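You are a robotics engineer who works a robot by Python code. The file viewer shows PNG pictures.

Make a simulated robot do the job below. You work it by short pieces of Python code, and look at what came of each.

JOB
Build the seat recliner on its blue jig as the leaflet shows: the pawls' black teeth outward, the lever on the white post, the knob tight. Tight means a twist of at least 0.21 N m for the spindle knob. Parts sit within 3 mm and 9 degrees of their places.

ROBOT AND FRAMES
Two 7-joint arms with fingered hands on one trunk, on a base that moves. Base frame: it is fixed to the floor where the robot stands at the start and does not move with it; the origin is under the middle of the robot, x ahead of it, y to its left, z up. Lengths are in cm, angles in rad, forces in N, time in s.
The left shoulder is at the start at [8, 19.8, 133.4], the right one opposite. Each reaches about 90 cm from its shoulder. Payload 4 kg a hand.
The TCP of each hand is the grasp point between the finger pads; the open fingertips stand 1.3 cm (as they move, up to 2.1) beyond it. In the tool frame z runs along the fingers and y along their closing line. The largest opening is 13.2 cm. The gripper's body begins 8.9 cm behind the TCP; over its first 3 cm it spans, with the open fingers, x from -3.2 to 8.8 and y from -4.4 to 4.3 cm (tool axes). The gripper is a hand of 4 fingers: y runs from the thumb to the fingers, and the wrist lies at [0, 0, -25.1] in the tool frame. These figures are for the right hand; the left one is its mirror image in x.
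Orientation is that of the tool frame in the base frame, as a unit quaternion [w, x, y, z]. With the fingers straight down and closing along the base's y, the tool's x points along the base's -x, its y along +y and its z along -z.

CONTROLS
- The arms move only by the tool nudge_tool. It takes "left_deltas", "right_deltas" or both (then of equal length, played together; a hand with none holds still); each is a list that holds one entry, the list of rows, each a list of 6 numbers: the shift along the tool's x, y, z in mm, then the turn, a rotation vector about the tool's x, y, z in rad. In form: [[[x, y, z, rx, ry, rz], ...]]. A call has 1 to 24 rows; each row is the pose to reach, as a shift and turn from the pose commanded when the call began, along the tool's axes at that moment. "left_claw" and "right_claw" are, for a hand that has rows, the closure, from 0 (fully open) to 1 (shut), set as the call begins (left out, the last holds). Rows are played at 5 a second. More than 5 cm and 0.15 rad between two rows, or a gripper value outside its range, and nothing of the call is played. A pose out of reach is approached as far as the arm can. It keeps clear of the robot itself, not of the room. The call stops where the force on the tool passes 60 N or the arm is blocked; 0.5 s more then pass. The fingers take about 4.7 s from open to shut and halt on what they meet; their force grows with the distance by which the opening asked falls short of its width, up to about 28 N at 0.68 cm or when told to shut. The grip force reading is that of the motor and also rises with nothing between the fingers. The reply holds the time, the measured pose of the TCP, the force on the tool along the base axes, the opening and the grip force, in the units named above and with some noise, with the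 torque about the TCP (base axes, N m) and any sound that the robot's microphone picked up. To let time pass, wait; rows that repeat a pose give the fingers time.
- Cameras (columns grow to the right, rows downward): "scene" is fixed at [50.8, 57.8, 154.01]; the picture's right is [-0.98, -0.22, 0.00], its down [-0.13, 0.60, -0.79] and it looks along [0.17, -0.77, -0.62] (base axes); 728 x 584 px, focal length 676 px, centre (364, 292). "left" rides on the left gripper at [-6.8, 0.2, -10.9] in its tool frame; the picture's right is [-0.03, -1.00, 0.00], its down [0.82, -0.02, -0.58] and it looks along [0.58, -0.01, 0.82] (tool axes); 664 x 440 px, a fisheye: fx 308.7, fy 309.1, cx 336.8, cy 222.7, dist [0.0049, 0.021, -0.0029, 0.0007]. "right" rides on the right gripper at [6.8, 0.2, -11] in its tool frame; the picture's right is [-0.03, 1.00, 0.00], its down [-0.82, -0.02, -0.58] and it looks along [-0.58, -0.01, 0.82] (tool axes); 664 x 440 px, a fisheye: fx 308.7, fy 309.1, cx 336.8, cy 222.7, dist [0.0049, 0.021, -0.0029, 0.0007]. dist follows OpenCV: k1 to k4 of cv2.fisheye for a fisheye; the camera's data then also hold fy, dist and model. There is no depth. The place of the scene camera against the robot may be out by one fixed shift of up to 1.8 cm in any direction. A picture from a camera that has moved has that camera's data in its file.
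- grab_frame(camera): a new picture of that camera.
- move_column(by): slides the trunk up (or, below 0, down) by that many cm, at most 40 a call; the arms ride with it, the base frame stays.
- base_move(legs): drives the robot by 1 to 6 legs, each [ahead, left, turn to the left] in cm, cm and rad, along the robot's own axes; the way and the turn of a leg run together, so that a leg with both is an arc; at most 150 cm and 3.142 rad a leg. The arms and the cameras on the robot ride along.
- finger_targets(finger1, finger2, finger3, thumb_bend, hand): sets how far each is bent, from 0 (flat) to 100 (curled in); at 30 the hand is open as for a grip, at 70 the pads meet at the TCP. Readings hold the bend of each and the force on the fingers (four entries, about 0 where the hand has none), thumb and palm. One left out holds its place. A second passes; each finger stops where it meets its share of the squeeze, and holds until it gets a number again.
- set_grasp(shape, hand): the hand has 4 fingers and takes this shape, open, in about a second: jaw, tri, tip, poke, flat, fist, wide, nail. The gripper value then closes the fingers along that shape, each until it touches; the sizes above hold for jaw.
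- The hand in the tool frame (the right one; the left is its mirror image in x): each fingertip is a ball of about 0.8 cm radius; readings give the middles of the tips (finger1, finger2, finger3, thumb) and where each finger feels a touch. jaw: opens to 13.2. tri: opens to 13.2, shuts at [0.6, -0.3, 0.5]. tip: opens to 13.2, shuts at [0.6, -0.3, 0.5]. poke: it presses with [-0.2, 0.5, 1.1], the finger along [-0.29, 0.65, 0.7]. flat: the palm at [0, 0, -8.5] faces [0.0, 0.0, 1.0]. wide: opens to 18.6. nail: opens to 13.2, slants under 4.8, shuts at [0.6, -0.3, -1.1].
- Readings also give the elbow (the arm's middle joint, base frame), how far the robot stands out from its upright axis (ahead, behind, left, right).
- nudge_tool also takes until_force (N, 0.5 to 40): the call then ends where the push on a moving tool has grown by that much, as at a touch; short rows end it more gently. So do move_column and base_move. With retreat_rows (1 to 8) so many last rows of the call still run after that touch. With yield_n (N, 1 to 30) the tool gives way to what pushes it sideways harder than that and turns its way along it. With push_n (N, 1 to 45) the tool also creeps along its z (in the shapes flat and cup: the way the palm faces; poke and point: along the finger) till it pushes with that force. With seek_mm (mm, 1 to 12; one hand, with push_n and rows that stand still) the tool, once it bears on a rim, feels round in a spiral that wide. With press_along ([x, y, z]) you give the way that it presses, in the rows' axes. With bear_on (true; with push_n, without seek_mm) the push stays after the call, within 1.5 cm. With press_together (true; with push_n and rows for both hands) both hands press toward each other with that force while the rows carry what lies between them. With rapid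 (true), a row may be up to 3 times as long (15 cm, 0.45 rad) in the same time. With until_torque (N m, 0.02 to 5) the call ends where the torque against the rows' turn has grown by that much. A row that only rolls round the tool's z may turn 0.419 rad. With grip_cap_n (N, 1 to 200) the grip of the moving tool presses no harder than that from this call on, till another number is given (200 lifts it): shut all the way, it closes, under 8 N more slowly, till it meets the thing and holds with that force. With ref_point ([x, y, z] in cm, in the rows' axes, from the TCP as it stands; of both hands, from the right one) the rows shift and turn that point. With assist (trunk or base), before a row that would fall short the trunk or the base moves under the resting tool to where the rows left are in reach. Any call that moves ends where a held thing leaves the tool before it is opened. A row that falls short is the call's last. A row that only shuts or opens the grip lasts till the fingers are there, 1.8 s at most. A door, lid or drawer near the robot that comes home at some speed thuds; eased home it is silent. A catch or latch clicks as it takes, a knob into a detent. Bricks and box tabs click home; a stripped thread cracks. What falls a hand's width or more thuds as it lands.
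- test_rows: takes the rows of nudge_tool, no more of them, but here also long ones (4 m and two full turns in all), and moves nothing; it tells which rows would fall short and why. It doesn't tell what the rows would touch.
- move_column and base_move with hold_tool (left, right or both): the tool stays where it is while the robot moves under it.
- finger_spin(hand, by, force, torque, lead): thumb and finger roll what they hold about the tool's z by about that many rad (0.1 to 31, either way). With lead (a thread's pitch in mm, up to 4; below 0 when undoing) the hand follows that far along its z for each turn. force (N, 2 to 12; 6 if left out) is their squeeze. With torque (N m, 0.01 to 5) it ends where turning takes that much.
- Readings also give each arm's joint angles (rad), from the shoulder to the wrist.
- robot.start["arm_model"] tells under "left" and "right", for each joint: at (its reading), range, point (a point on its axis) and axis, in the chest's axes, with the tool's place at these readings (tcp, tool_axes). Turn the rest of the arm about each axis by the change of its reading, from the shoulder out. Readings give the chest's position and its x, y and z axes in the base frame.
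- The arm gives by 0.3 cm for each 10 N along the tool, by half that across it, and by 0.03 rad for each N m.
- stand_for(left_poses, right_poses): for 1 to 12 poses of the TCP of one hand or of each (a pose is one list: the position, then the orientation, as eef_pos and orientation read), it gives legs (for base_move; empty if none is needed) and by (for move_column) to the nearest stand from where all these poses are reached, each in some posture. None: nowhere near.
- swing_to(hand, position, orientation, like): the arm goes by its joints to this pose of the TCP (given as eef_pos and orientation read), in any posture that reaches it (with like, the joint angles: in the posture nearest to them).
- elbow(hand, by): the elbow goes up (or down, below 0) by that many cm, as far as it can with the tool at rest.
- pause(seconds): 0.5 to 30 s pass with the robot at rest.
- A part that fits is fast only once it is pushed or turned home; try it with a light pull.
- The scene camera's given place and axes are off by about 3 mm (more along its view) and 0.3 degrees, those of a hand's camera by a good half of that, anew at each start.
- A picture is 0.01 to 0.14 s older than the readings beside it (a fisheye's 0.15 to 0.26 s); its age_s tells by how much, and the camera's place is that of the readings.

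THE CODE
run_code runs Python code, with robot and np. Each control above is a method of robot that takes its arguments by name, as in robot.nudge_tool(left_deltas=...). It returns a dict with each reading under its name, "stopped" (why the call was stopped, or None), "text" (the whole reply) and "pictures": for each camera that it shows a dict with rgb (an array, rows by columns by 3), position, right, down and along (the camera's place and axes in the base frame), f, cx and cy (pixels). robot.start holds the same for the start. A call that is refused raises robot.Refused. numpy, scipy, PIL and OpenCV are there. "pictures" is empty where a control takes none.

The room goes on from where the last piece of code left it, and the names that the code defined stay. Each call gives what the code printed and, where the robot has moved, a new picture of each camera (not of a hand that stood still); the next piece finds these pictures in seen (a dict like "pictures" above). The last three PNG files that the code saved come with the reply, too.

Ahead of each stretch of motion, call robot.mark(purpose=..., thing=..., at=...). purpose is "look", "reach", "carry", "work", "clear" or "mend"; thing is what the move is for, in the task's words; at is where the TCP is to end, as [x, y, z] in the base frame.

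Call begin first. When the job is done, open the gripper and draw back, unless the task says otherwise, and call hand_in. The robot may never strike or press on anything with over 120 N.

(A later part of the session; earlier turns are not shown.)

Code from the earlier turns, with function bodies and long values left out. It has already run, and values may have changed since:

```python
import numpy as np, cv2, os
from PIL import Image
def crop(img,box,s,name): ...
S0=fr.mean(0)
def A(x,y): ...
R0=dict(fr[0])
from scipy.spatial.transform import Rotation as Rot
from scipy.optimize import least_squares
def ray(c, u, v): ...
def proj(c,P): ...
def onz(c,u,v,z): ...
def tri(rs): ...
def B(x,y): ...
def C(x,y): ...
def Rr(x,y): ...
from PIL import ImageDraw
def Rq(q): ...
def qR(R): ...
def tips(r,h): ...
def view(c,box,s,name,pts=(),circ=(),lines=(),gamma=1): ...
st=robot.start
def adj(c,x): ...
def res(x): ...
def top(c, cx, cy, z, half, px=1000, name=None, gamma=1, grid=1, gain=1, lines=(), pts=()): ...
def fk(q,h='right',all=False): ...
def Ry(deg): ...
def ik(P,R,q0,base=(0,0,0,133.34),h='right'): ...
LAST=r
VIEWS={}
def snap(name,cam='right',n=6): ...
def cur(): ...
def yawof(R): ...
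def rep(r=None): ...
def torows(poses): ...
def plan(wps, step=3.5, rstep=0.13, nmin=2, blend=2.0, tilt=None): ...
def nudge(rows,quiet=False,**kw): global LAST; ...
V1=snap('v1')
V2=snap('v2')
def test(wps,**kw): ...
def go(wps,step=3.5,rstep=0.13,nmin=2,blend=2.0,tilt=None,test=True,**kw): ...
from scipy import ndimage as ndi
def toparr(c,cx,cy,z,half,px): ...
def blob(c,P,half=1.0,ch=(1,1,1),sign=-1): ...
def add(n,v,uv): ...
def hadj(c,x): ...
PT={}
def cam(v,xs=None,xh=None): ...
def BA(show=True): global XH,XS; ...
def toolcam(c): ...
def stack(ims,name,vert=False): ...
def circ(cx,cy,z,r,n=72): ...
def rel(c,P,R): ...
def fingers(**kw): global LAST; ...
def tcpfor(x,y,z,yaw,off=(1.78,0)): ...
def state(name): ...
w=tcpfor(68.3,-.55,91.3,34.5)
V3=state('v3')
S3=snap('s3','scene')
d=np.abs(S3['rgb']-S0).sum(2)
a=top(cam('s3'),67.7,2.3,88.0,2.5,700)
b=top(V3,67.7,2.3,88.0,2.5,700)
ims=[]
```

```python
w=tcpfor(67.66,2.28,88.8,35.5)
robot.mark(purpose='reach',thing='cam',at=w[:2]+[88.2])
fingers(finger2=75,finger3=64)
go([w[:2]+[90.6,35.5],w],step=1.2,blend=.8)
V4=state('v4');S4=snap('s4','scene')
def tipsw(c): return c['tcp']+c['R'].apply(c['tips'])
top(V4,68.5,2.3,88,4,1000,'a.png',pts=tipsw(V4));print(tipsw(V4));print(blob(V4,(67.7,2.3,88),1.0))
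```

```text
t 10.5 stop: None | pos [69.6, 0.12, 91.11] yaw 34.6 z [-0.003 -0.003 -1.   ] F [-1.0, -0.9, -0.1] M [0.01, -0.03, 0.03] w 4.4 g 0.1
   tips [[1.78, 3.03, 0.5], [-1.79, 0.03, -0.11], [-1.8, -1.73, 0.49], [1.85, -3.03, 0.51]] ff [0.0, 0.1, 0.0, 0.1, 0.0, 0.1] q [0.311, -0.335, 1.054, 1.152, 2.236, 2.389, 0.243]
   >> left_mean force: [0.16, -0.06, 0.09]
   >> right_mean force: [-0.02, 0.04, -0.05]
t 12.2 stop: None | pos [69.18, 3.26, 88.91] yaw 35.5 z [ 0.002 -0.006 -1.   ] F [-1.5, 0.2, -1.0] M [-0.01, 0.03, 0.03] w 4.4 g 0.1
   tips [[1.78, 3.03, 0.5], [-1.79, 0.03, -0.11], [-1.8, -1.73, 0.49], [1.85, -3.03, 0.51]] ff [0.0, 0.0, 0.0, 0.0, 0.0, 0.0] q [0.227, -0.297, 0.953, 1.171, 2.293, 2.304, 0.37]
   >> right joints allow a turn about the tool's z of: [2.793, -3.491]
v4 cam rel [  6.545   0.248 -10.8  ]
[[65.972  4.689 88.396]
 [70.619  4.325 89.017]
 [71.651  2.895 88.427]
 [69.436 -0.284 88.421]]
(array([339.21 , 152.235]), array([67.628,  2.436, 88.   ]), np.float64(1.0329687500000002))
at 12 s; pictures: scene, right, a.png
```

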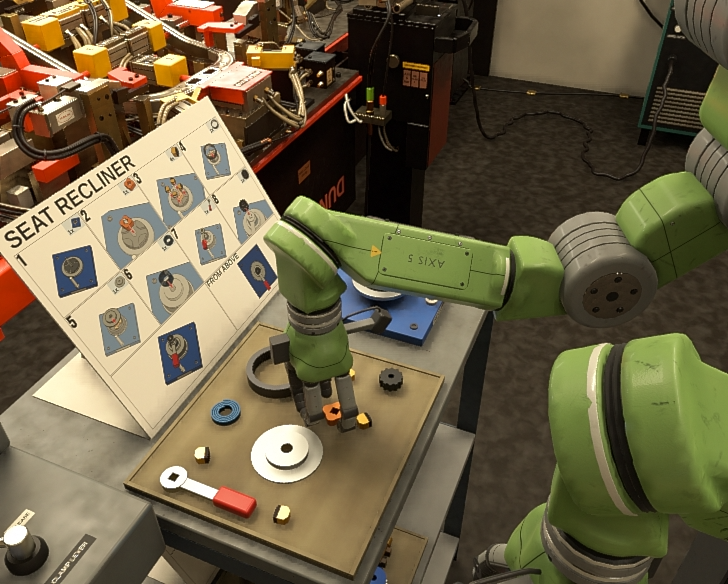

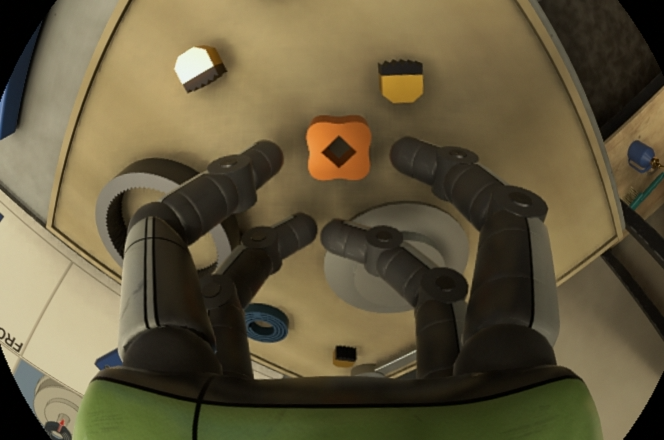

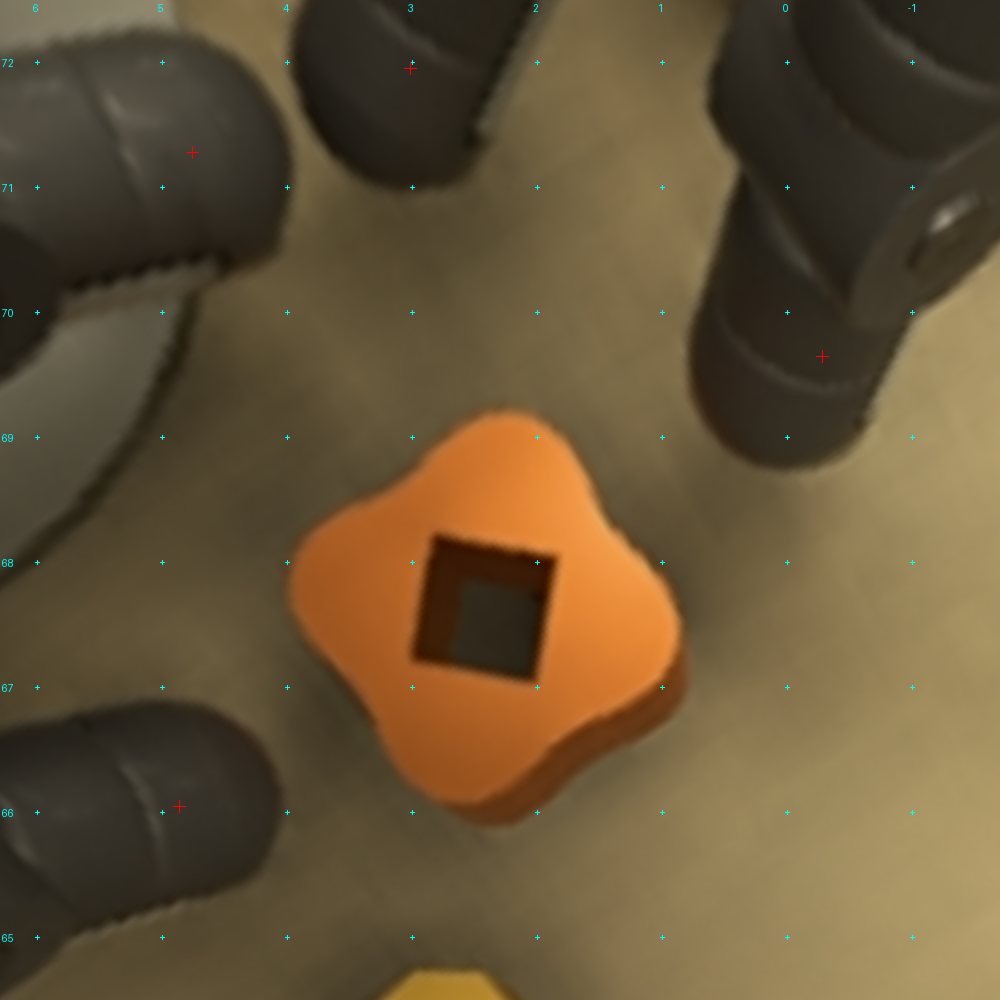

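```python
def samp(c,uv):
    img=c['rgb'];return np.stack([ndi.map_coordinates(img[...,k],[uv[...,1]-.5,uv[...,0]-.5],order=3,mode='nearest') for k in range(3)],-1)
def poly(V,z,n=8,closed=True,marg=.15):
    V=np.array(V,float);Ps=[];Ts=[]
    for i in range(len(V) if closed else len(V)-1):
        a,b=V[i],V[(i+1)%len(V)]
        for t in np.linspace(marg,1-marg,n):Ps.append(np.r_[a+(b-a)*t,z]);Ts.append(np.r_[(b-a)/np.linalg.norm(b-a),0])
    return np.array(Ps),np.array(Ts)
def arc(r,z,a0=0,a1=360,n=60):
    t=np.radians(np.linspace(a0,a1,n,endpoint=False));return np.stack([r*np.cos(t),r*np.sin(t),np.full_like(t,z)],1),np.stack([-np.sin(t),np.cos(t),0*t],1)
def cat(*ms): return np.vstack([m[0] for m in ms]),np.vstack([m[1] for m in ms])
def place(m,x,y,z,a,tx=0,ty=0):
    R=Rot.from_rotvec(np.radians([tx,ty,0]))*Rot.from_euler('z',a,degrees=True);return R.apply(m[0])+[x,y,z],R.apply(m[1])
def fingermask(c,uv,grow=1.0):
    if not c.get('model'):return np.ones(len(uv),bool)
    ok=(uv[:,1]<370)&(uv[:,1]>3)&(uv[:,0]>3)&(uv[:,0]<661)&(np.hypot(uv[:,0]-336.8,uv[:,1]-222.7)<350)
    for t in c['tips']:
        s=np.sign(t[1]+1e-3);ay=abs(t[1])
        ch=np.array([t,[t[0],s*(ay+1.4-.17*ay),-1.5],[t[0],s*(3.4+.42*ay),-4.6],[t[0],s*3.4,-9]])
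        for i in range(3):
            for f in np.linspace(0,1,6):
                Q=ch[i]*(1-f)+ch[i+1]*f;W=c['tcp']+c['R'].apply(Q);rad=(0.92+.25*min(1,i+f))*grow
                ok&=np.linalg.norm(uv-proj(c,W),axis=1)>rad*c['f']/np.linalg.norm(W-c['position'])
    return ok
def edges(c,m,rng,thr=6,mask=True):
    P,Tn=m;uv=proj(c,P);t=proj(c,P+.01*Tn)-uv;t/=np.linalg.norm(t,axis=1)[:,None];n=np.stack([-t[:,1],t[:,0]],1)
    s=np.arange(-rng-1,rng+1.01,.2);prof=samp(c,uv[:,None]+s[None,:,None]*n[:,None])
    g=np.linalg.norm(ndi.gaussian_filter1d(prof,2.5,axis=1,order=1),axis=2)*5
    gw=g*np.exp(-.5*(s/(rng*1.0))**2);k=gw[:,5:-5].argmax(1)+5;ii=np.arange(len(k))
    for _ in range(4):k=np.clip(k+(g[ii,k+1]>g[ii,k])*1-(g[ii,k-1]>g[ii,k])*1,1,len(s)-2)
    a,b,cc=g[ii,k-1],g[ii,k],g[ii,k+1];off=s[k]+.2*np.clip(.5*(a-cc)/(a-2*b+cc-1e-9),-1,1)
    ok=(b>thr)&(np.abs(off)<rng+.3)
    if mask:ok&=fingermask(c,uv)
    return uv+off[:,None]*n,n,ok
def fit(cs,model,x0,free,rngs=(5,3,2,1.5),thr=6,mask=True,show=True):
    x=np.array(x0,float);free=list(free)
    for rng in rngs:
        E=[edges(c,model(x),rng if c.get('model') else min(rng,2),thr,mask) for c in cs]
        def f(v):
            xx=x.copy();xx[free]=v;P=model(xx)[0]
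            return np.concatenate([((proj(c,P)-e)*n).sum(1)[ok] for c,(e,n,ok) in zip(cs,E)])
        s=least_squares(f,x[free],loss='cauchy',f_scale=.4);x[free]=s.x
    if show:print('fit',x,'n',len(s.fun),'med %.2f'%np.median(np.abs(s.fun)))
    return x
def draw(c,m,name=None,px=700,pad=14,gamma=.8,box=None):
    uv=proj(c,m[0])
    if box is None:
        ce=(uv.max(0)+uv.min(0))/2;h=int((uv.max(0)-uv.min(0)).max()/2+pad);box=(int(ce[0])-h,int(ce[1])-h,int(ce[0])+h,int(ce[1])+h)
    s=px/(box[2]-box[0]);im=Image.fromarray((255*(c['rgb']/255)**gamma).clip(0,255).astype(np.uint8)).crop(box).resize((px,int(round((box[3]-box[1])*s))),Image.BICUBIC);d=ImageDraw.Draw(im)
    for u,v in (uv-box[:2])*s:d.ellipse([u-1,v-1,u+1,v+1],fill=(0,255,0))
    if name:im.save(name)
    return im
def m_pawl(x):
    w=x[4] if len(x)>4 else .78;d=x[5] if len(x)>5 else 1.1
    b=.35-d
    return place(poly([(.35,-w),(.35,w),(b+.36,w),(b,w-.36),(b,-w+.36),(b+.36,-w)],0),*x[:4])
def m_sq(x):
    h=x[4]/2;return place(poly([(h,h),(-h,h),(-h,-h),(h,-h)],0),*x[:4])
MOUNT=np.array([6.72,.25,-10.95])
_m=toolcam(R0)
def viatcp(c):
    d=dict(c);d['position']=c['tcp']+c['R'].apply(MOUNT)
    for k in('right','down','along'):d[k]=c['R'].apply(_m[k])
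    return d
for nm,g in(('given',lambda c:c),('tcp',viatcp)):
    print(nm)
    for x0 in[(67.7,-4.45,88,55,.78,1.1),(63.8,2.55,88,-142,.78,1.1)]:
        for c in(V2,V3,V4):fit([g(c)],m_pawl,x0,[0,1,3,4,5])
xc=fit([V4],m_sq,(67.63,2.43,88,-10,1.0),[0,1,3,4])
stack([draw(V4,m_sq(xc),pad=25),draw(V4,m_pawl(fit([V4],m_pawl,(63.8,2.55,88,-142,.78,1.1),[0,1,3,4,5])))],'a.png')
```

```text
given
fit [67.538 -4.455 88.    55.43   0.827  1.14 ] n 48 med 0.08
fit [67.671 -4.573 88.    55.379  0.805  1.101] n 48 med 0.11
fit [67.614 -4.383 88.    55.296  0.793  1.088] n 48 med 0.11
fit [  63.746    2.807   88.    -140.564    0.812    1.121] n 48 med 0.14
fit [  63.902    2.681   88.    -139.93     0.792    1.1  ] n 48 med 0.10
fit [  43.27   -13.837   88.    -141.135    0.775   27.603] n 24 med 0.15
tcp
fit [67.471 -4.454 88.    55.576  0.83   1.145] n 48 med 0.08
fit [67.51  -4.547 88.    55.375  0.801  1.097] n 48 med 0.11
fit [67.527 -4.562 88.    55.338  0.804  1.101] n 48 med 0.11
fit [  63.64     2.835   88.    -140.428    0.816    1.127] n 48 med 0.14
fit [  63.755    2.689   88.    -139.954    0.791    1.098] n 48 med 0.10
fit [  63.759    2.702   88.    -140.43     0.795    1.098] n 48 med 0.13
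fit [ 67.63    2.43   88.    -10.081   1.02 ] n 32 med 0.06
fit [  43.27   -13.837   88.    -141.135    0.775   27.603] n 24 med 0.15
at 12 s; pictures: a.png
```

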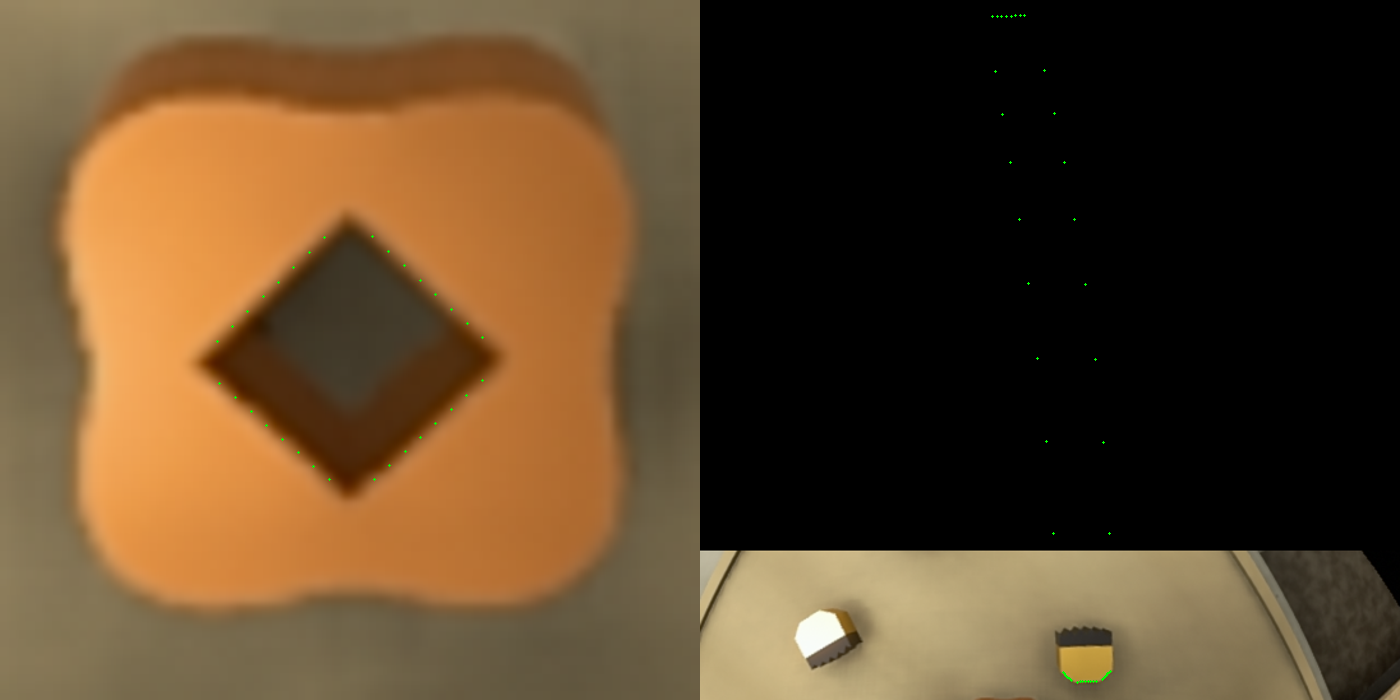

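```python
_snap=snap
def snap(name,cam_='right',n=6):
    c=_snap(name,cam_,n)
    if cam_=='right':VIEWS[name]=viatcp(c)
    return cam(name)
VIEWS['r0']['tips']=np.array(st['right_fingertips'])
for k in('r0','v1','v2','v3','v4'):VIEWS[k]=viatcp(VIEWS[k])
def fit(cs,model,x0,free,rngs=(5,3,2,1.5),thr=6,mask=True,show=True):
    x=np.array(x0,float);free=list(free)
    for rng in rngs:
        E=[edges(c,model(x),rng if c.get('model') else min(rng,2),thr,mask) for c in cs];xp=x[free].copy()
        def f(v):
            xx=x.copy();xx[free]=v;P=model(xx)[0]
            return np.concatenate([((proj(c,P)-e)*n).sum(1)[ok] for c,(e,n,ok) in zip(cs,E)]+[0.02*(v-xp)])
        s=least_squares(lambda dv:f(xp+dv),np.zeros(len(free))+1e-2,loss='cauchy',f_scale=.15*rng+.15);x[free]=xp+s.x
    if show:print('fit',x,'n',len(s.fun)-len(free),'med %.2f'%np.median(np.abs(s.fun)))
    return x
for n,x0 in(('P1',(67.52,-4.55,88,55.4,.8,1.1)),('P2',(63.75,2.7,88,-140.2,.8,1.1))):
    for v in('v2','v3','v4'):
        x=fit([VIEWS[v]],m_pawl,x0,[0,1,2,3],show=False);add(n,v,proj(VIEWS[v],x[:3]))
add('cam2','s3',blob(cam('s3'),(67.7,2.3,88),1.0)[0]);add('cam2','v4',blob(VIEWS['v4'],(67.6,2.3,88),1.0)[0])
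add('scrFL','v3',blob(VIEWS['v3'],PT['scrFL'],1.1,(0,0,1))[0])
BA()
for c in(VIEWS['v4'],cam('v4')):
    xc=fit([c],m_sq,(67.55,2.25,PT['cam2'][2],-10,1.02),[0,1,3,4]);print(c['R'].inv().apply(xc[:3]-c['tcp']))
```

```text
XS [ 0.306 -0.781 -1.863  0.003  0.001  0.005] XH [ 0.218  0.046 -0.355] [-2.535  2.637  2.607] sd [0.17  0.154 0.265] [2.085 2.086 2.242]
knob [61.479 -4.566 88.905] [0.16 0.17 0.26] {'sc': (0.2, 0.2), 'r0': (0.1, 0.3), 'v1': (0.4, -1.1), 'v2': (-0.7, 1.0)}
cover [71.291  9.264 88.395] [0.19 0.17 0.28] {'sc': (0.1, 0.0), 'v1': (0.5, -0.3), 'v2': (-0.6, 0.6)}
lever [82.579 15.884 88.222] [0.26 0.18 0.29] {'sc': (0.0, 0.0), 'v1': (0.5, -0.1), 'v2': (-0.4, 0.1)}
cam [67.986 -0.493 88.353] [0.18 0.2  0.29] {'sc': (-0.1, -0.1), 'v1': (0.3, -0.2)}
scrL [ 60.326 -15.847  88.016] [0.17 0.18 0.27] {'sc': (0.1, 0.1), 'r0': (0.2, -0.0), 'v1': (0.1, -1.0), 'v2': (-0.5, 1.2)}
scrFL [ 74.891 -18.291  88.122] [0.25 0.28 0.35] {'sc': (0.0, 0.0), 'v1': (0.3, -0.9), 'v2': (0.2, 0.3), 'v3': (-0.3, 0.0)}
scrR [ 58.137 -28.665  87.891] [0.19 0.21 0.29] {'sc': (-0.0, -0.1), 'r0': (0.1, -0.1)}
post [ 58.759 -22.188  93.613] [0.17 0.19 0.27] {'sc': (-0.0, -0.0), 'r0': (0.0, -0.0)}
cornL [ 58.779 -13.677  87.809] [0.17 0.18 0.27] {'sc': (-0.3, -0.0), 'r0': (0.1, 0.1), 'v1': (-0.0, -1.7)}
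cornR [ 55.886 -30.17   87.675] [0.19 0.22 0.3 ] {'sc': (0.0, 0.1), 'r0': (-0.1, 0.1)}
P1 [67.271 -4.646 88.278] [0.16 0.17 0.31] {'v2': (-1.2, 0.6), 'v3': (-0.2, -0.1), 'v4': (0.8, -0.1)}
P2 [63.514  2.753 87.978] [0.14 0.16 0.29] {'v2': (-0.5, -0.1), 'v3': (-0.4, -0.3), 'v4': (0.8, 0.3)}
cam2 [67.314  2.275 88.232] [0.16 0.16 0.27] {'s3': (-0.2, -0.1), 'v4': (0.1, -0.1)}
fit [67.449  2.283 88.232 -9.983  1.012] n 32 med 0.05
[1.976 0.215 0.681]
fit [ 67.323   2.269  88.232 -10.165   1.041] n 32 med 0.05
[2.086 0.277 0.681]
at 12 s; pictures: none, as the robot has not moved
```

```python
nudge([[1.0,1.2,z,0,0,0] for z in (2,3.5,5,6,7,8,9,10,11,12,13)],until_force=3)
V5=snap('v5');V5=VIEWS['v5']
xc=fit([V5],m_sq,(67.5,2.25,88.1,-10,1.02),[0,1,3,4]);print(V5['R'].inv().apply(xc[:3]-V5['tcp']))
```

```text
t 14.2 stop: stopped in row 8 (right hand): the force on the tool changed by as much as was asked; the commanded pose now lies on the row's line, as far along as the tool got | pos [69.22, 3.41, 88.32] yaw 35.5 z [ 0.004 -0.005 -1.   ] F [0.1, -0.1, 1.3] M [0.01, 0.03, -0.01] w 4.42 g 0.6
   tips [[1.85, 2.9, 0.57], [-1.79, 0.03, -0.11], [-1.8, -1.73, 0.49], [1.85, -3.03, 0.51]] ff [0.9, 0.1, 0.0, 0.1, 0.1, 0.0] q [0.223, -0.29, 0.935, 1.171, 2.306, 2.286, 0.384]
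   >> right_touch: [[1.74, 2.89, 1.47], -, -, -]
   >> right joints allow a turn about the tool's z of: [2.793, -3.491]
   >> stopped in row 8 (right hand): the force on the tool changed by as much as was asked; the commanded pose now lies on the row's line, as far along as the tool got
fit [ 67.512   2.299  88.1   -10.506   1.026] n 32 med 0.05
[2.036 0.09  0.219]
at 14 s; pictures: scene, right
```

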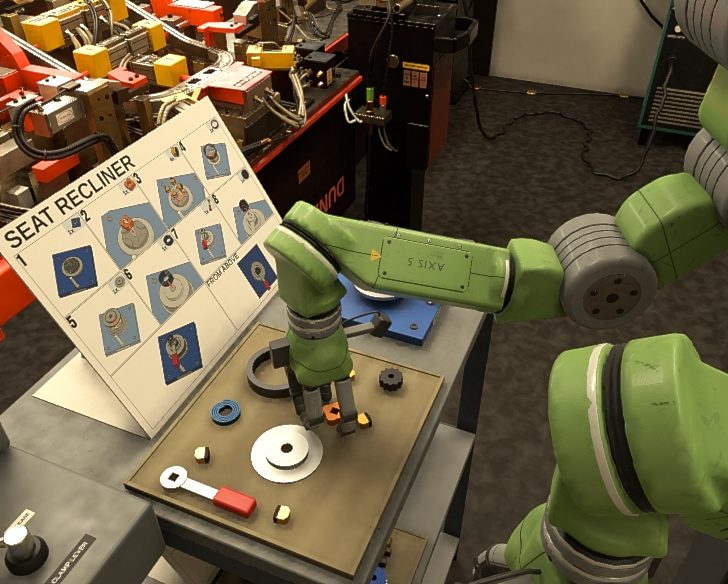

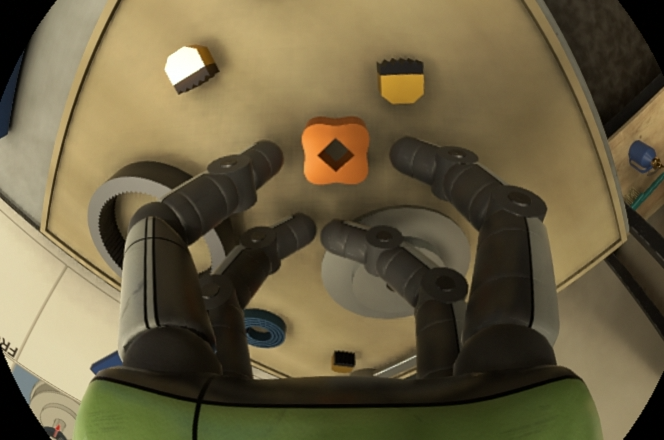

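```python
nudge([[1.2,0.2,-0.6,0,0,0]],grip_cap_n=16)
fingers(finger1=70,thumb_bend=70)
snap('v6');V6=VIEWS['v6'];S6=snap('s6','scene')
xc=fit([V6],m_sq,(67.5,2.25,88.07,-10,1.02),[0,1,3,4]);print(V6['R'].inv().apply(xc[:3]-V6['tcp']))
view(V6,(260,100,420,220),7,'a.png',gamma=.7)
```

```text
t 14.9 stop: None | pos [69.14, 3.59, 88.28] yaw 35.5 z [ 0.004 -0.005 -1.   ] F [0.2, 0.0, 0.1] M [0.02, 0.01, -0.04] w 4.42 g 0.9
   tips [[1.78, 2.91, 0.55], [-1.79, 0.03, -0.11], [-1.8, -1.73, 0.49], [1.85, -3.03, 0.51]] ff [0.4, 0.1, 0.0, 0.1, 0.0, 0.0] q [0.223, -0.295, 0.935, 1.176, 2.306, 2.285, 0.386]
   >> right_touch: [[1.81, 2.99, 1.48], -, -, -]
   >> right joints allow a turn about the tool's z of: [2.793, -3.491]
t 16.2 stop: None | pos [69.14, 3.27, 88.63] yaw 35.5 z [-0.    -0.006 -1.   ] F [1.1, -3.1, 7.8] M [0.11, 0.21, 0.06] w 2.04 g 14.4
   tips [[1.81, 2.72, 0.96], [-1.79, 0.03, -0.11], [-1.77, -1.68, 0.53], [1.82, -0.68, 0.62]] ff [17.3, 0.1, 0.0, 0.0, 10.5, 0.0] q [0.225, -0.291, 0.946, 1.169, 2.297, 2.299, 0.372]
   >> left_mean force: [0.0, -0.24, 0.05]
   >> right_mean force: [-0.07, -1.01, 3.52]
   >> right_touch: [[1.74, 2.58, 1.36], -, -, [1.88, -0.22, 0.58]]
fit [ 68.149   1.334  88.07  -17.676   2.985] n 1 med 0.00
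[ 1.929 -0.997  0.572]
at 16 s; pictures: scene, right, a.png
```

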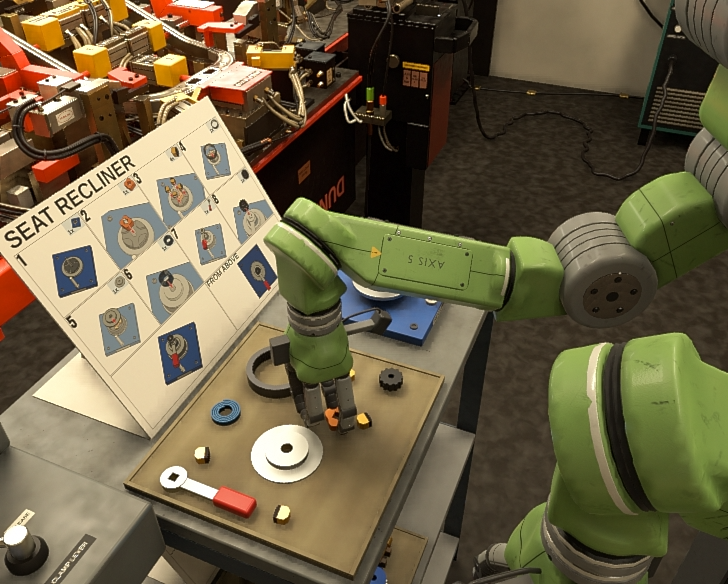

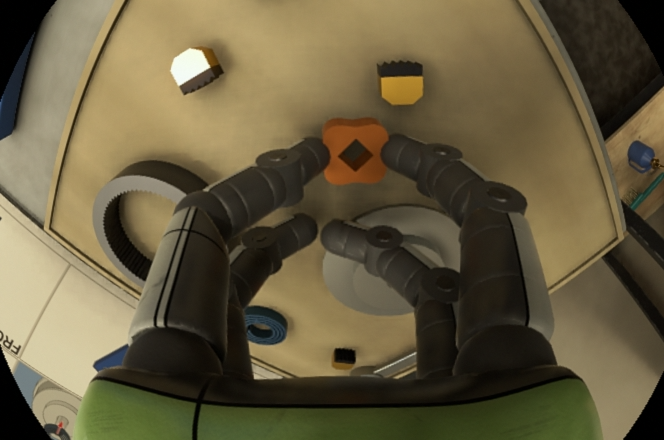

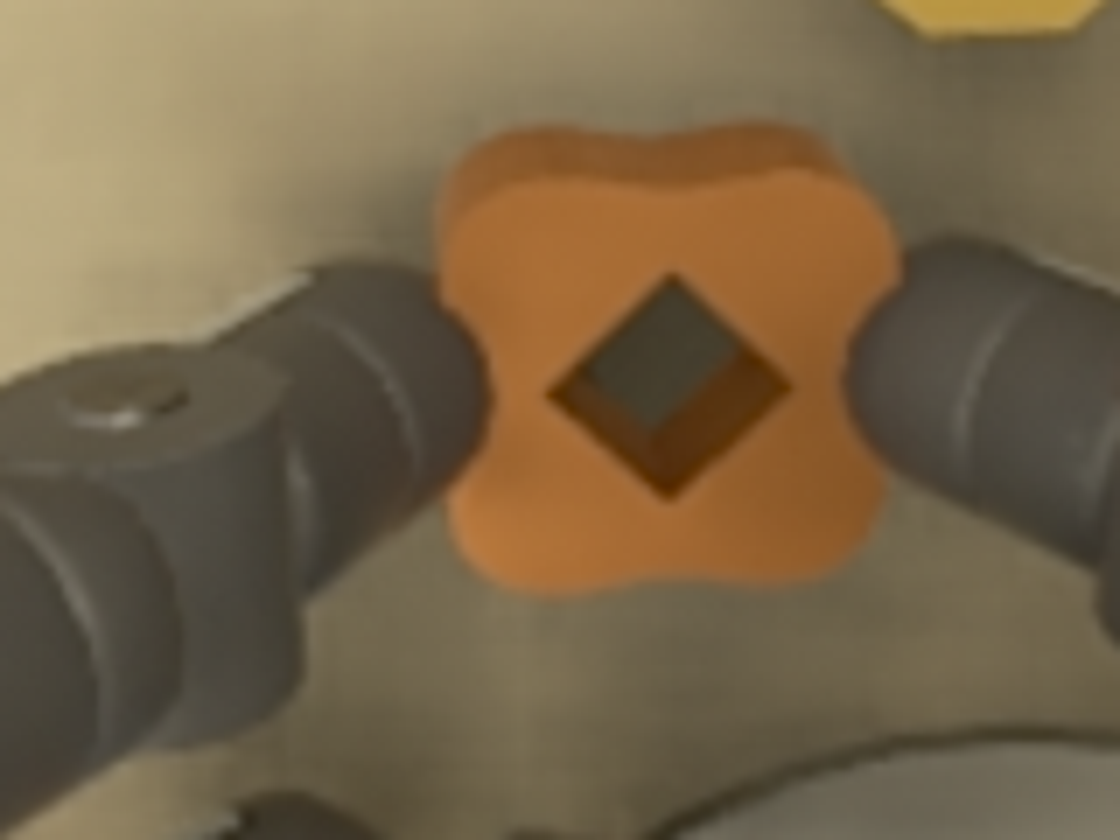

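```python
def m_cam(x):
    h=.51;t=np.linspace(0,2*np.pi,64,endpoint=False);r0,r1=(x[6],x[7]) if len(x)>6 else CAMR
    r=r0+r1*np.cos(4*t);dr=-4*r1*np.sin(4*t)
    P=np.stack([r*np.cos(t),r*np.sin(t),0*t],1);Tn=np.stack([dr*np.cos(t)-r*np.sin(t),dr*np.sin(t)+r*np.cos(t),0*t],1)
    return place(cat(poly([(h,h),(-h,h),(-h,-h),(h,-h)],0),(P,Tn)),*x[:6])
xx=fit([V5],m_cam,(67.51,2.3,88.07,-10.3,0,0,1.45,.15),[0,1,3,6,7]);CAMR=xx[6:]
P,_=cur()
robot.mark(purpose='carry',thing='cam',at=[68.1,-22.6,92.2])
go([[P[0],P[1],92.5,35.5]],step=.9)
snap('v7');V7=VIEWS['v7'];S7=snap('s7','scene')
view(V7,(260,100,420,220),7,'a.png',gamma=.7);view(S7,(295,350,375,420),12,'b.png',gamma=.7)
```

```text
fit [ 67.525   2.304  88.07  -10.207   0.      0.      1.393   0.184] n 96 med 0.11
t 17.9 stop: None | pos [69.06, 3.54, 92.0] yaw 35.4 z [ 0.002  0.007 -1.   ] F [-0.1, -1.3, -0.2] M [-0.02, -0.03, 0.02] w 2.24 g 3.8
   tips [[1.86, 2.73, 1.04], [-1.79, 0.03, -0.11], [-1.77, -1.68, 0.53], [1.88, -0.87, 0.48]] ff [3.7, 0.0, 0.0, 0.0, 3.6, 0.1] q [0.229, -0.335, 1.061, 1.171, 2.215, 2.429, 0.283]
   >> right_touch: [[1.9, 2.21, 0.96], -, -, [1.81, -0.28, 0.72]]
   >> right joints allow a turn about the tool's z of: [2.967, -3.491]
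at 18 s; pictures: scene, right, a.png, b.png
```

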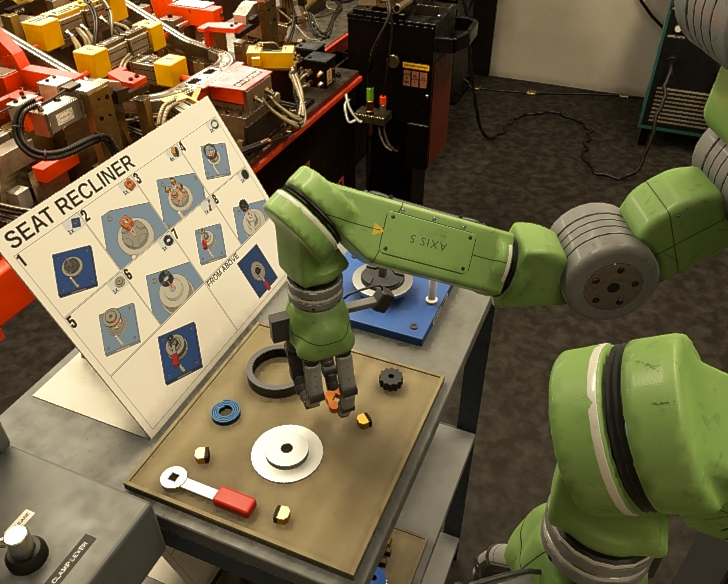

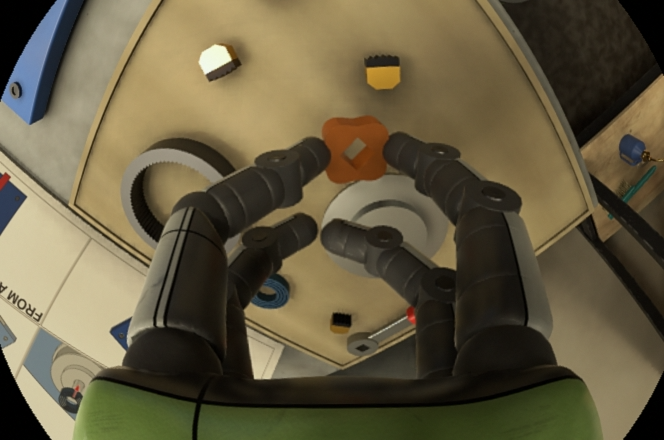

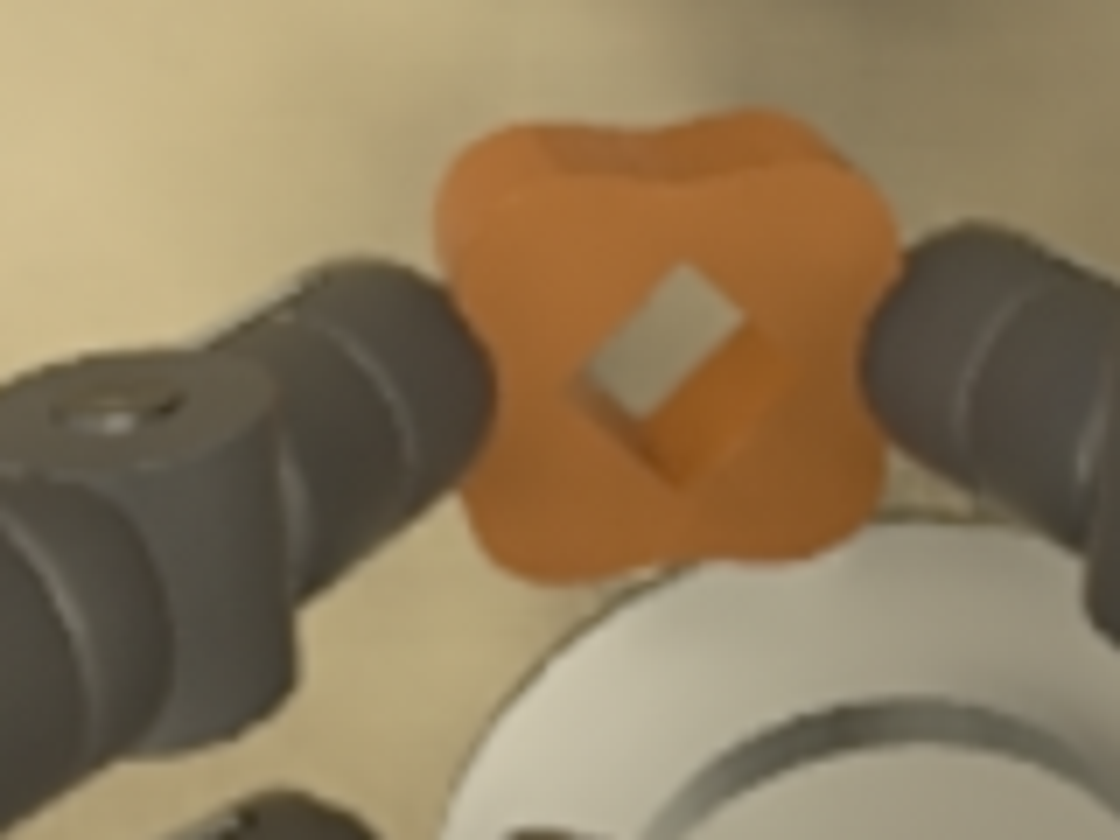

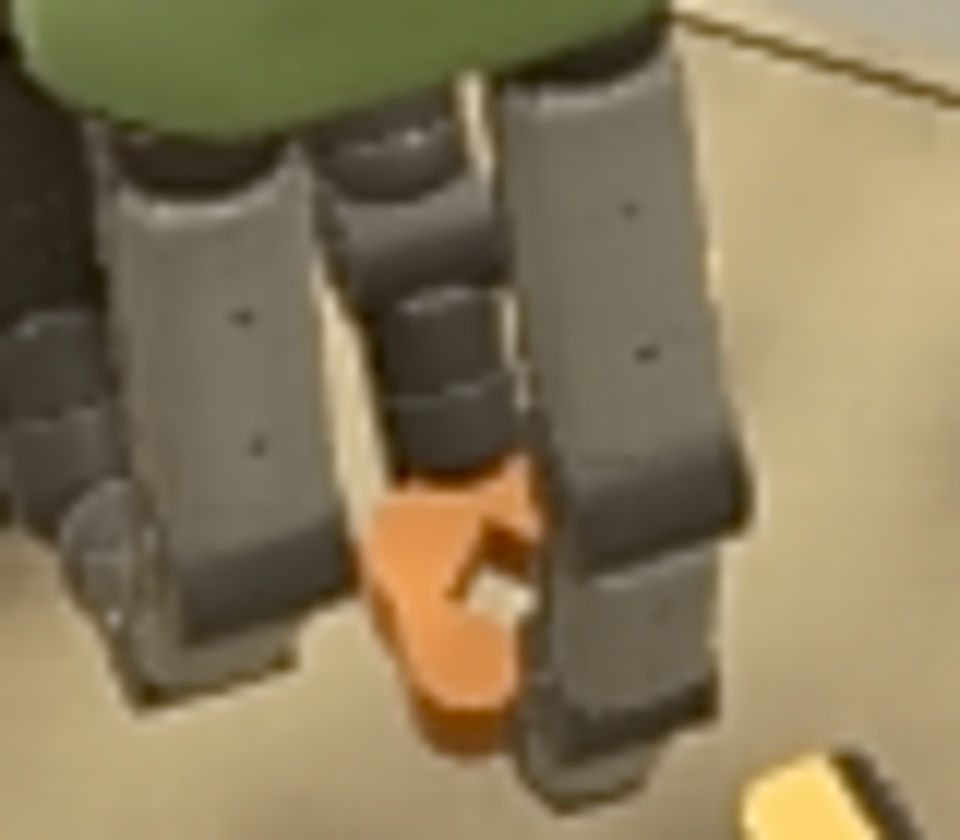

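```python
def camout(z):
    t=np.linspace(0,2*np.pi,80,endpoint=False);r0,r1=CAMR
    r=r0+r1*np.cos(4*t);dr=-4*r1*np.sin(4*t)
    return np.stack([r*np.cos(t),r*np.sin(t),0*t+z],1),np.stack([dr*np.cos(t)-r*np.sin(t),dr*np.sin(t)+r*np.cos(t),0*t],1)
def sq(h,z,n=10,marg=.12):return poly([(h,h),(-h,h),(-h,-h),(h,-h)],z,n,marg=marg)
def inside(c,outl,pts):
    ct=proj(c,outl).astype(np.float32).reshape(-1,1,2)
    return np.array([cv2.pointPolygonTest(ct,(float(u),float(v)),True) for u,v in proj(c,pts)])
def sel(m,k):return m[0][k],m[1][k]
def facing(c,m):
    n=np.cross(m[1],[0,0,1]);n/=np.linalg.norm(n,axis=1)[:,None];d=c['position']-m[0];return (n*d).sum(1)/np.linalg.norm(d,axis=1)
def cam_model(c,x,H=1.2):
    pl=lambda m:place(m,*x[:6])
    kb=(inside(c,pl(camout(0))[0],pl(camout(-H))[0])<-3)
    kh=inside(c,pl(sq(.51,0,10,0))[0],pl(sq(.51,-H))[0])>2
    def mod(y):
        h=y[6] if len(y)>6 else H
        return place(cat(camout(0),sq(.51,0),sel(camout(-h),kb),sel(sq(.51,-h),kh)),*y[:6])
    return mod
x=np.array([67.525,2.304,88.07,-10.2,0,0,1.2]);mod=cam_model(V5,x);x5=fit([V5],mod,x,[0,1,2,3,4,5,6],rngs=(3,2,1.5),thr=3)
x5=fit([V5],mod,x,[0,1,2,3,6],rngs=(3,2,1.5),thr=3);i1=draw(V5,mod(x5))
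Q=onz(V7,260+685/7,100+378/7,91.55)
tl=np.degrees(V7['R'].apply([0.13,0,0]))
x=np.r_[Q,-8,tl[0],tl[1]]
for i in range(2):
    mod=cam_model(V7,x,x5[6]);x=fit([V7],mod,x,range(6),rngs=(3,2,1.5),thr=3)
def inhand(c,x):
    R=Rot.from_rotvec(np.radians([x[4],x[5],0]))*Rot.from_euler('z',x[3],degrees=True)
    return c['R'].inv().apply(x[:3]-c['tcp']),c['R'].inv()*R
print(inhand(V7,x)[0],V7['R'].inv().apply([x[4],x[5],0]));x7=x
stack([i1,draw(V7,mod(x))],'a.png')
```

```text
fit [ 67.524   2.304  88.071 -10.24    0.321  -0.09    1.032] n 158 med 0.13
fit [ 67.521   2.303  88.079 -10.278   0.      0.      1.021] n 158 med 0.12
fit [66.968  3.231 91.355 -9.981 -8.737 -5.029] n 125 med 0.18
fit [66.968  3.23  91.355 -9.98  -8.693 -5.021] n 127 med 0.17
[1.889 0.956 0.639] [ 9.995  0.94  -0.052]
at 18 s; pictures: a.png
```

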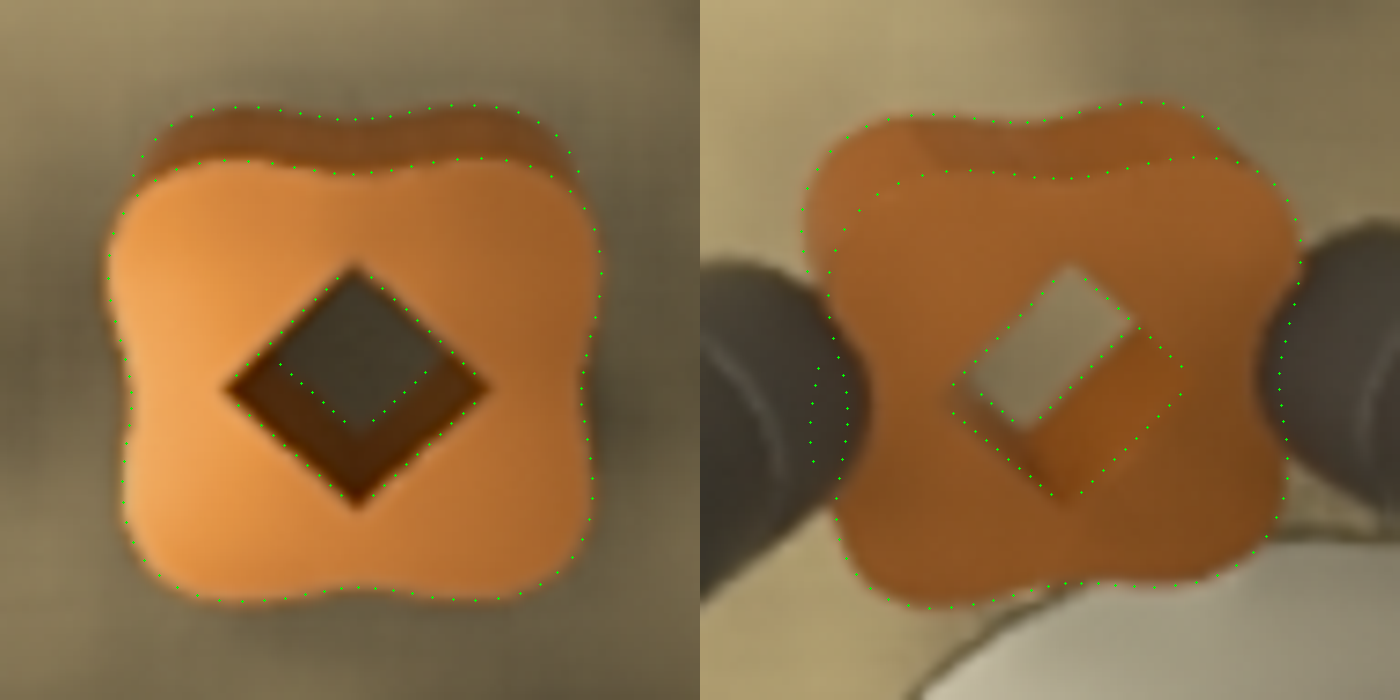

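```python
def m_ring(x): return place(arc(x[3],0,n=90),x[0],x[1],x[2],0)
sc=cam('sc')
xf=fit([sc],m_ring,(66.35,-23.4,90.1,4.55),[0,1,3])
v1=cam('v1');r0=cam('r0');v2=cam('v2')
xf=fit([sc,v1,v2],m_ring,xf,[0,1,2,3],rngs=(4,3,2,1.5))
def hgt(c,uv,xy):
    o,d=ray(c,*uv);t=((np.array(xy)-o[:2])@d[:2])/(d[:2]@d[:2]);return o+d*t
for n,uv in(('top',B(652,150)),('shoulder',B(652,212)),('base',B(648,358))):print(n,hgt(sc,uv,xf[:2]))
stack([draw(sc,m_ring(xf),px=600),draw(v1,m_ring(xf),px=600)],'a.png')
view(sc,(368,238,398,283),24,'b.png',gamma=.7)
```

```text
fit [ 66.511 -23.341  90.1     4.614] n 88 med 0.10
fit [ 66.512 -23.32   90.215   4.545] n 195 med 0.41
top [ 66.525 -23.317  96.065]
shoulder [ 66.498 -23.322  94.482]
base [ 66.515 -23.319  90.625]
at 18 s; pictures: a.png, b.png
```

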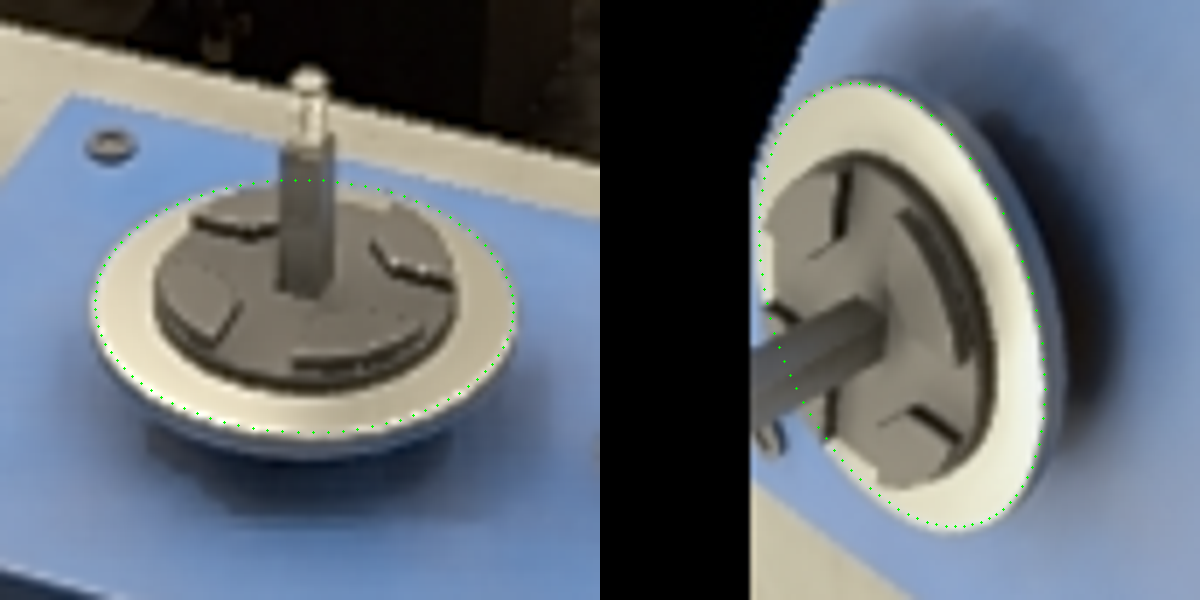

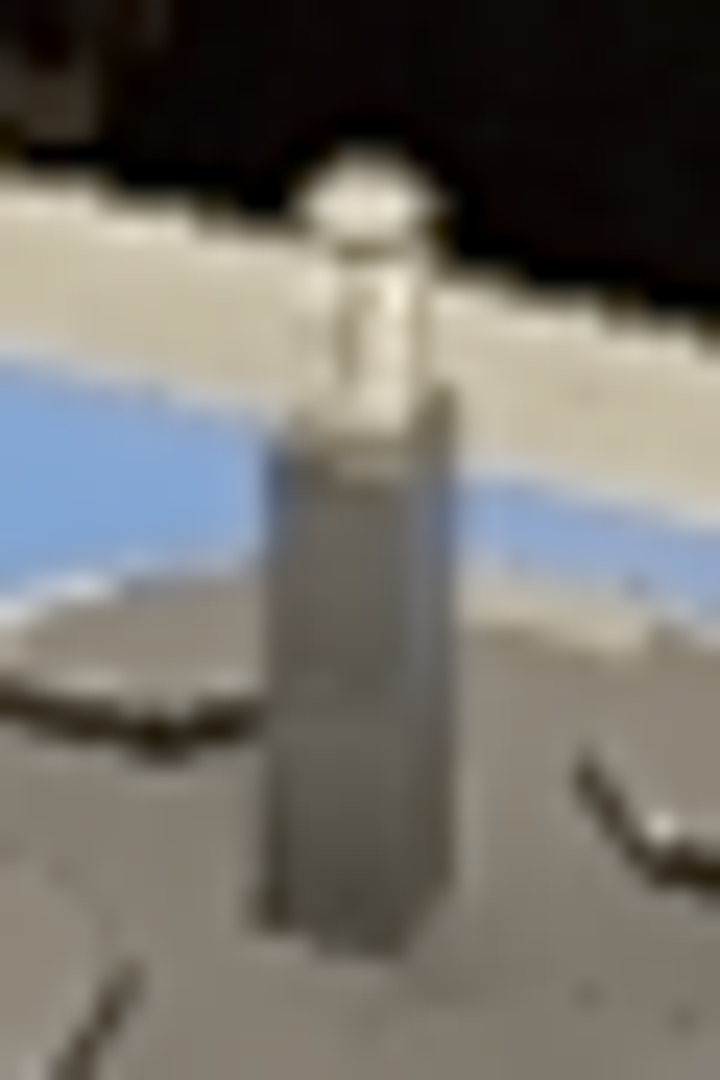

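```python
def pose_for(H,P,a):
    # H=(p,R) of the part in the tool; part wanted level at P with angle a
    R=Rot.from_euler('z',a,degrees=True)*H[1].inv();T=np.array(P,float)-R.apply(H[0]);y=yawof(R)
    return [float(v) for v in T]+[float(y)],(R*Ry(y).inv()).as_rotvec()
H=inhand(V7,x7)
JX,JY,JA=66.5,-23.3,-10.1
w,tl=pose_for(H,(JX+.4,JY+.3,100.4),JA);print(w,tl)
go([[69.3,0,99.5,35.5],[69.3,-16,101,35.5],w],tilt=tl,blend=5)
snap('v8');V8=VIEWS['v8'];S8=snap('s8','scene')
view(V8,(240,40,480,220),6,'a.png',gamma=.7)
```

```text
[69.04275967445318, -22.781791955058598, 100.89950978992832, 35.238911449582204] [0.159 0.085 0.   ]
t 18.9 stop: stopped in row 3 (right hand): the held thing left the tool; the commanded pose is now the measured one | pos [68.99, 0.11, 97.8] yaw 35.6 z [-0.019  0.038 -0.999] F [-0.1, -0.6, 0.5] M [0.02, 0.01, -0.02] w 1.53 g 0.1
   tips [[1.84, 2.24, 1.17], [-1.79, 0.03, -0.11], [-1.77, -1.68, 0.53], [1.81, -0.77, 0.44]] ff [0.1, 0.1, 0.0, 0.1, 0.0, 0.1] q [0.335, -0.412, 1.314, 1.079, 2.086, 2.642, 0.023]
   >> right joints allow a turn about the tool's z of: [3.142, -3.142]
   >> stopped in row 3 (right hand): the held thing left the tool; the commanded pose is now the measured one
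at 19 s; pictures: scene, right, a.png
```

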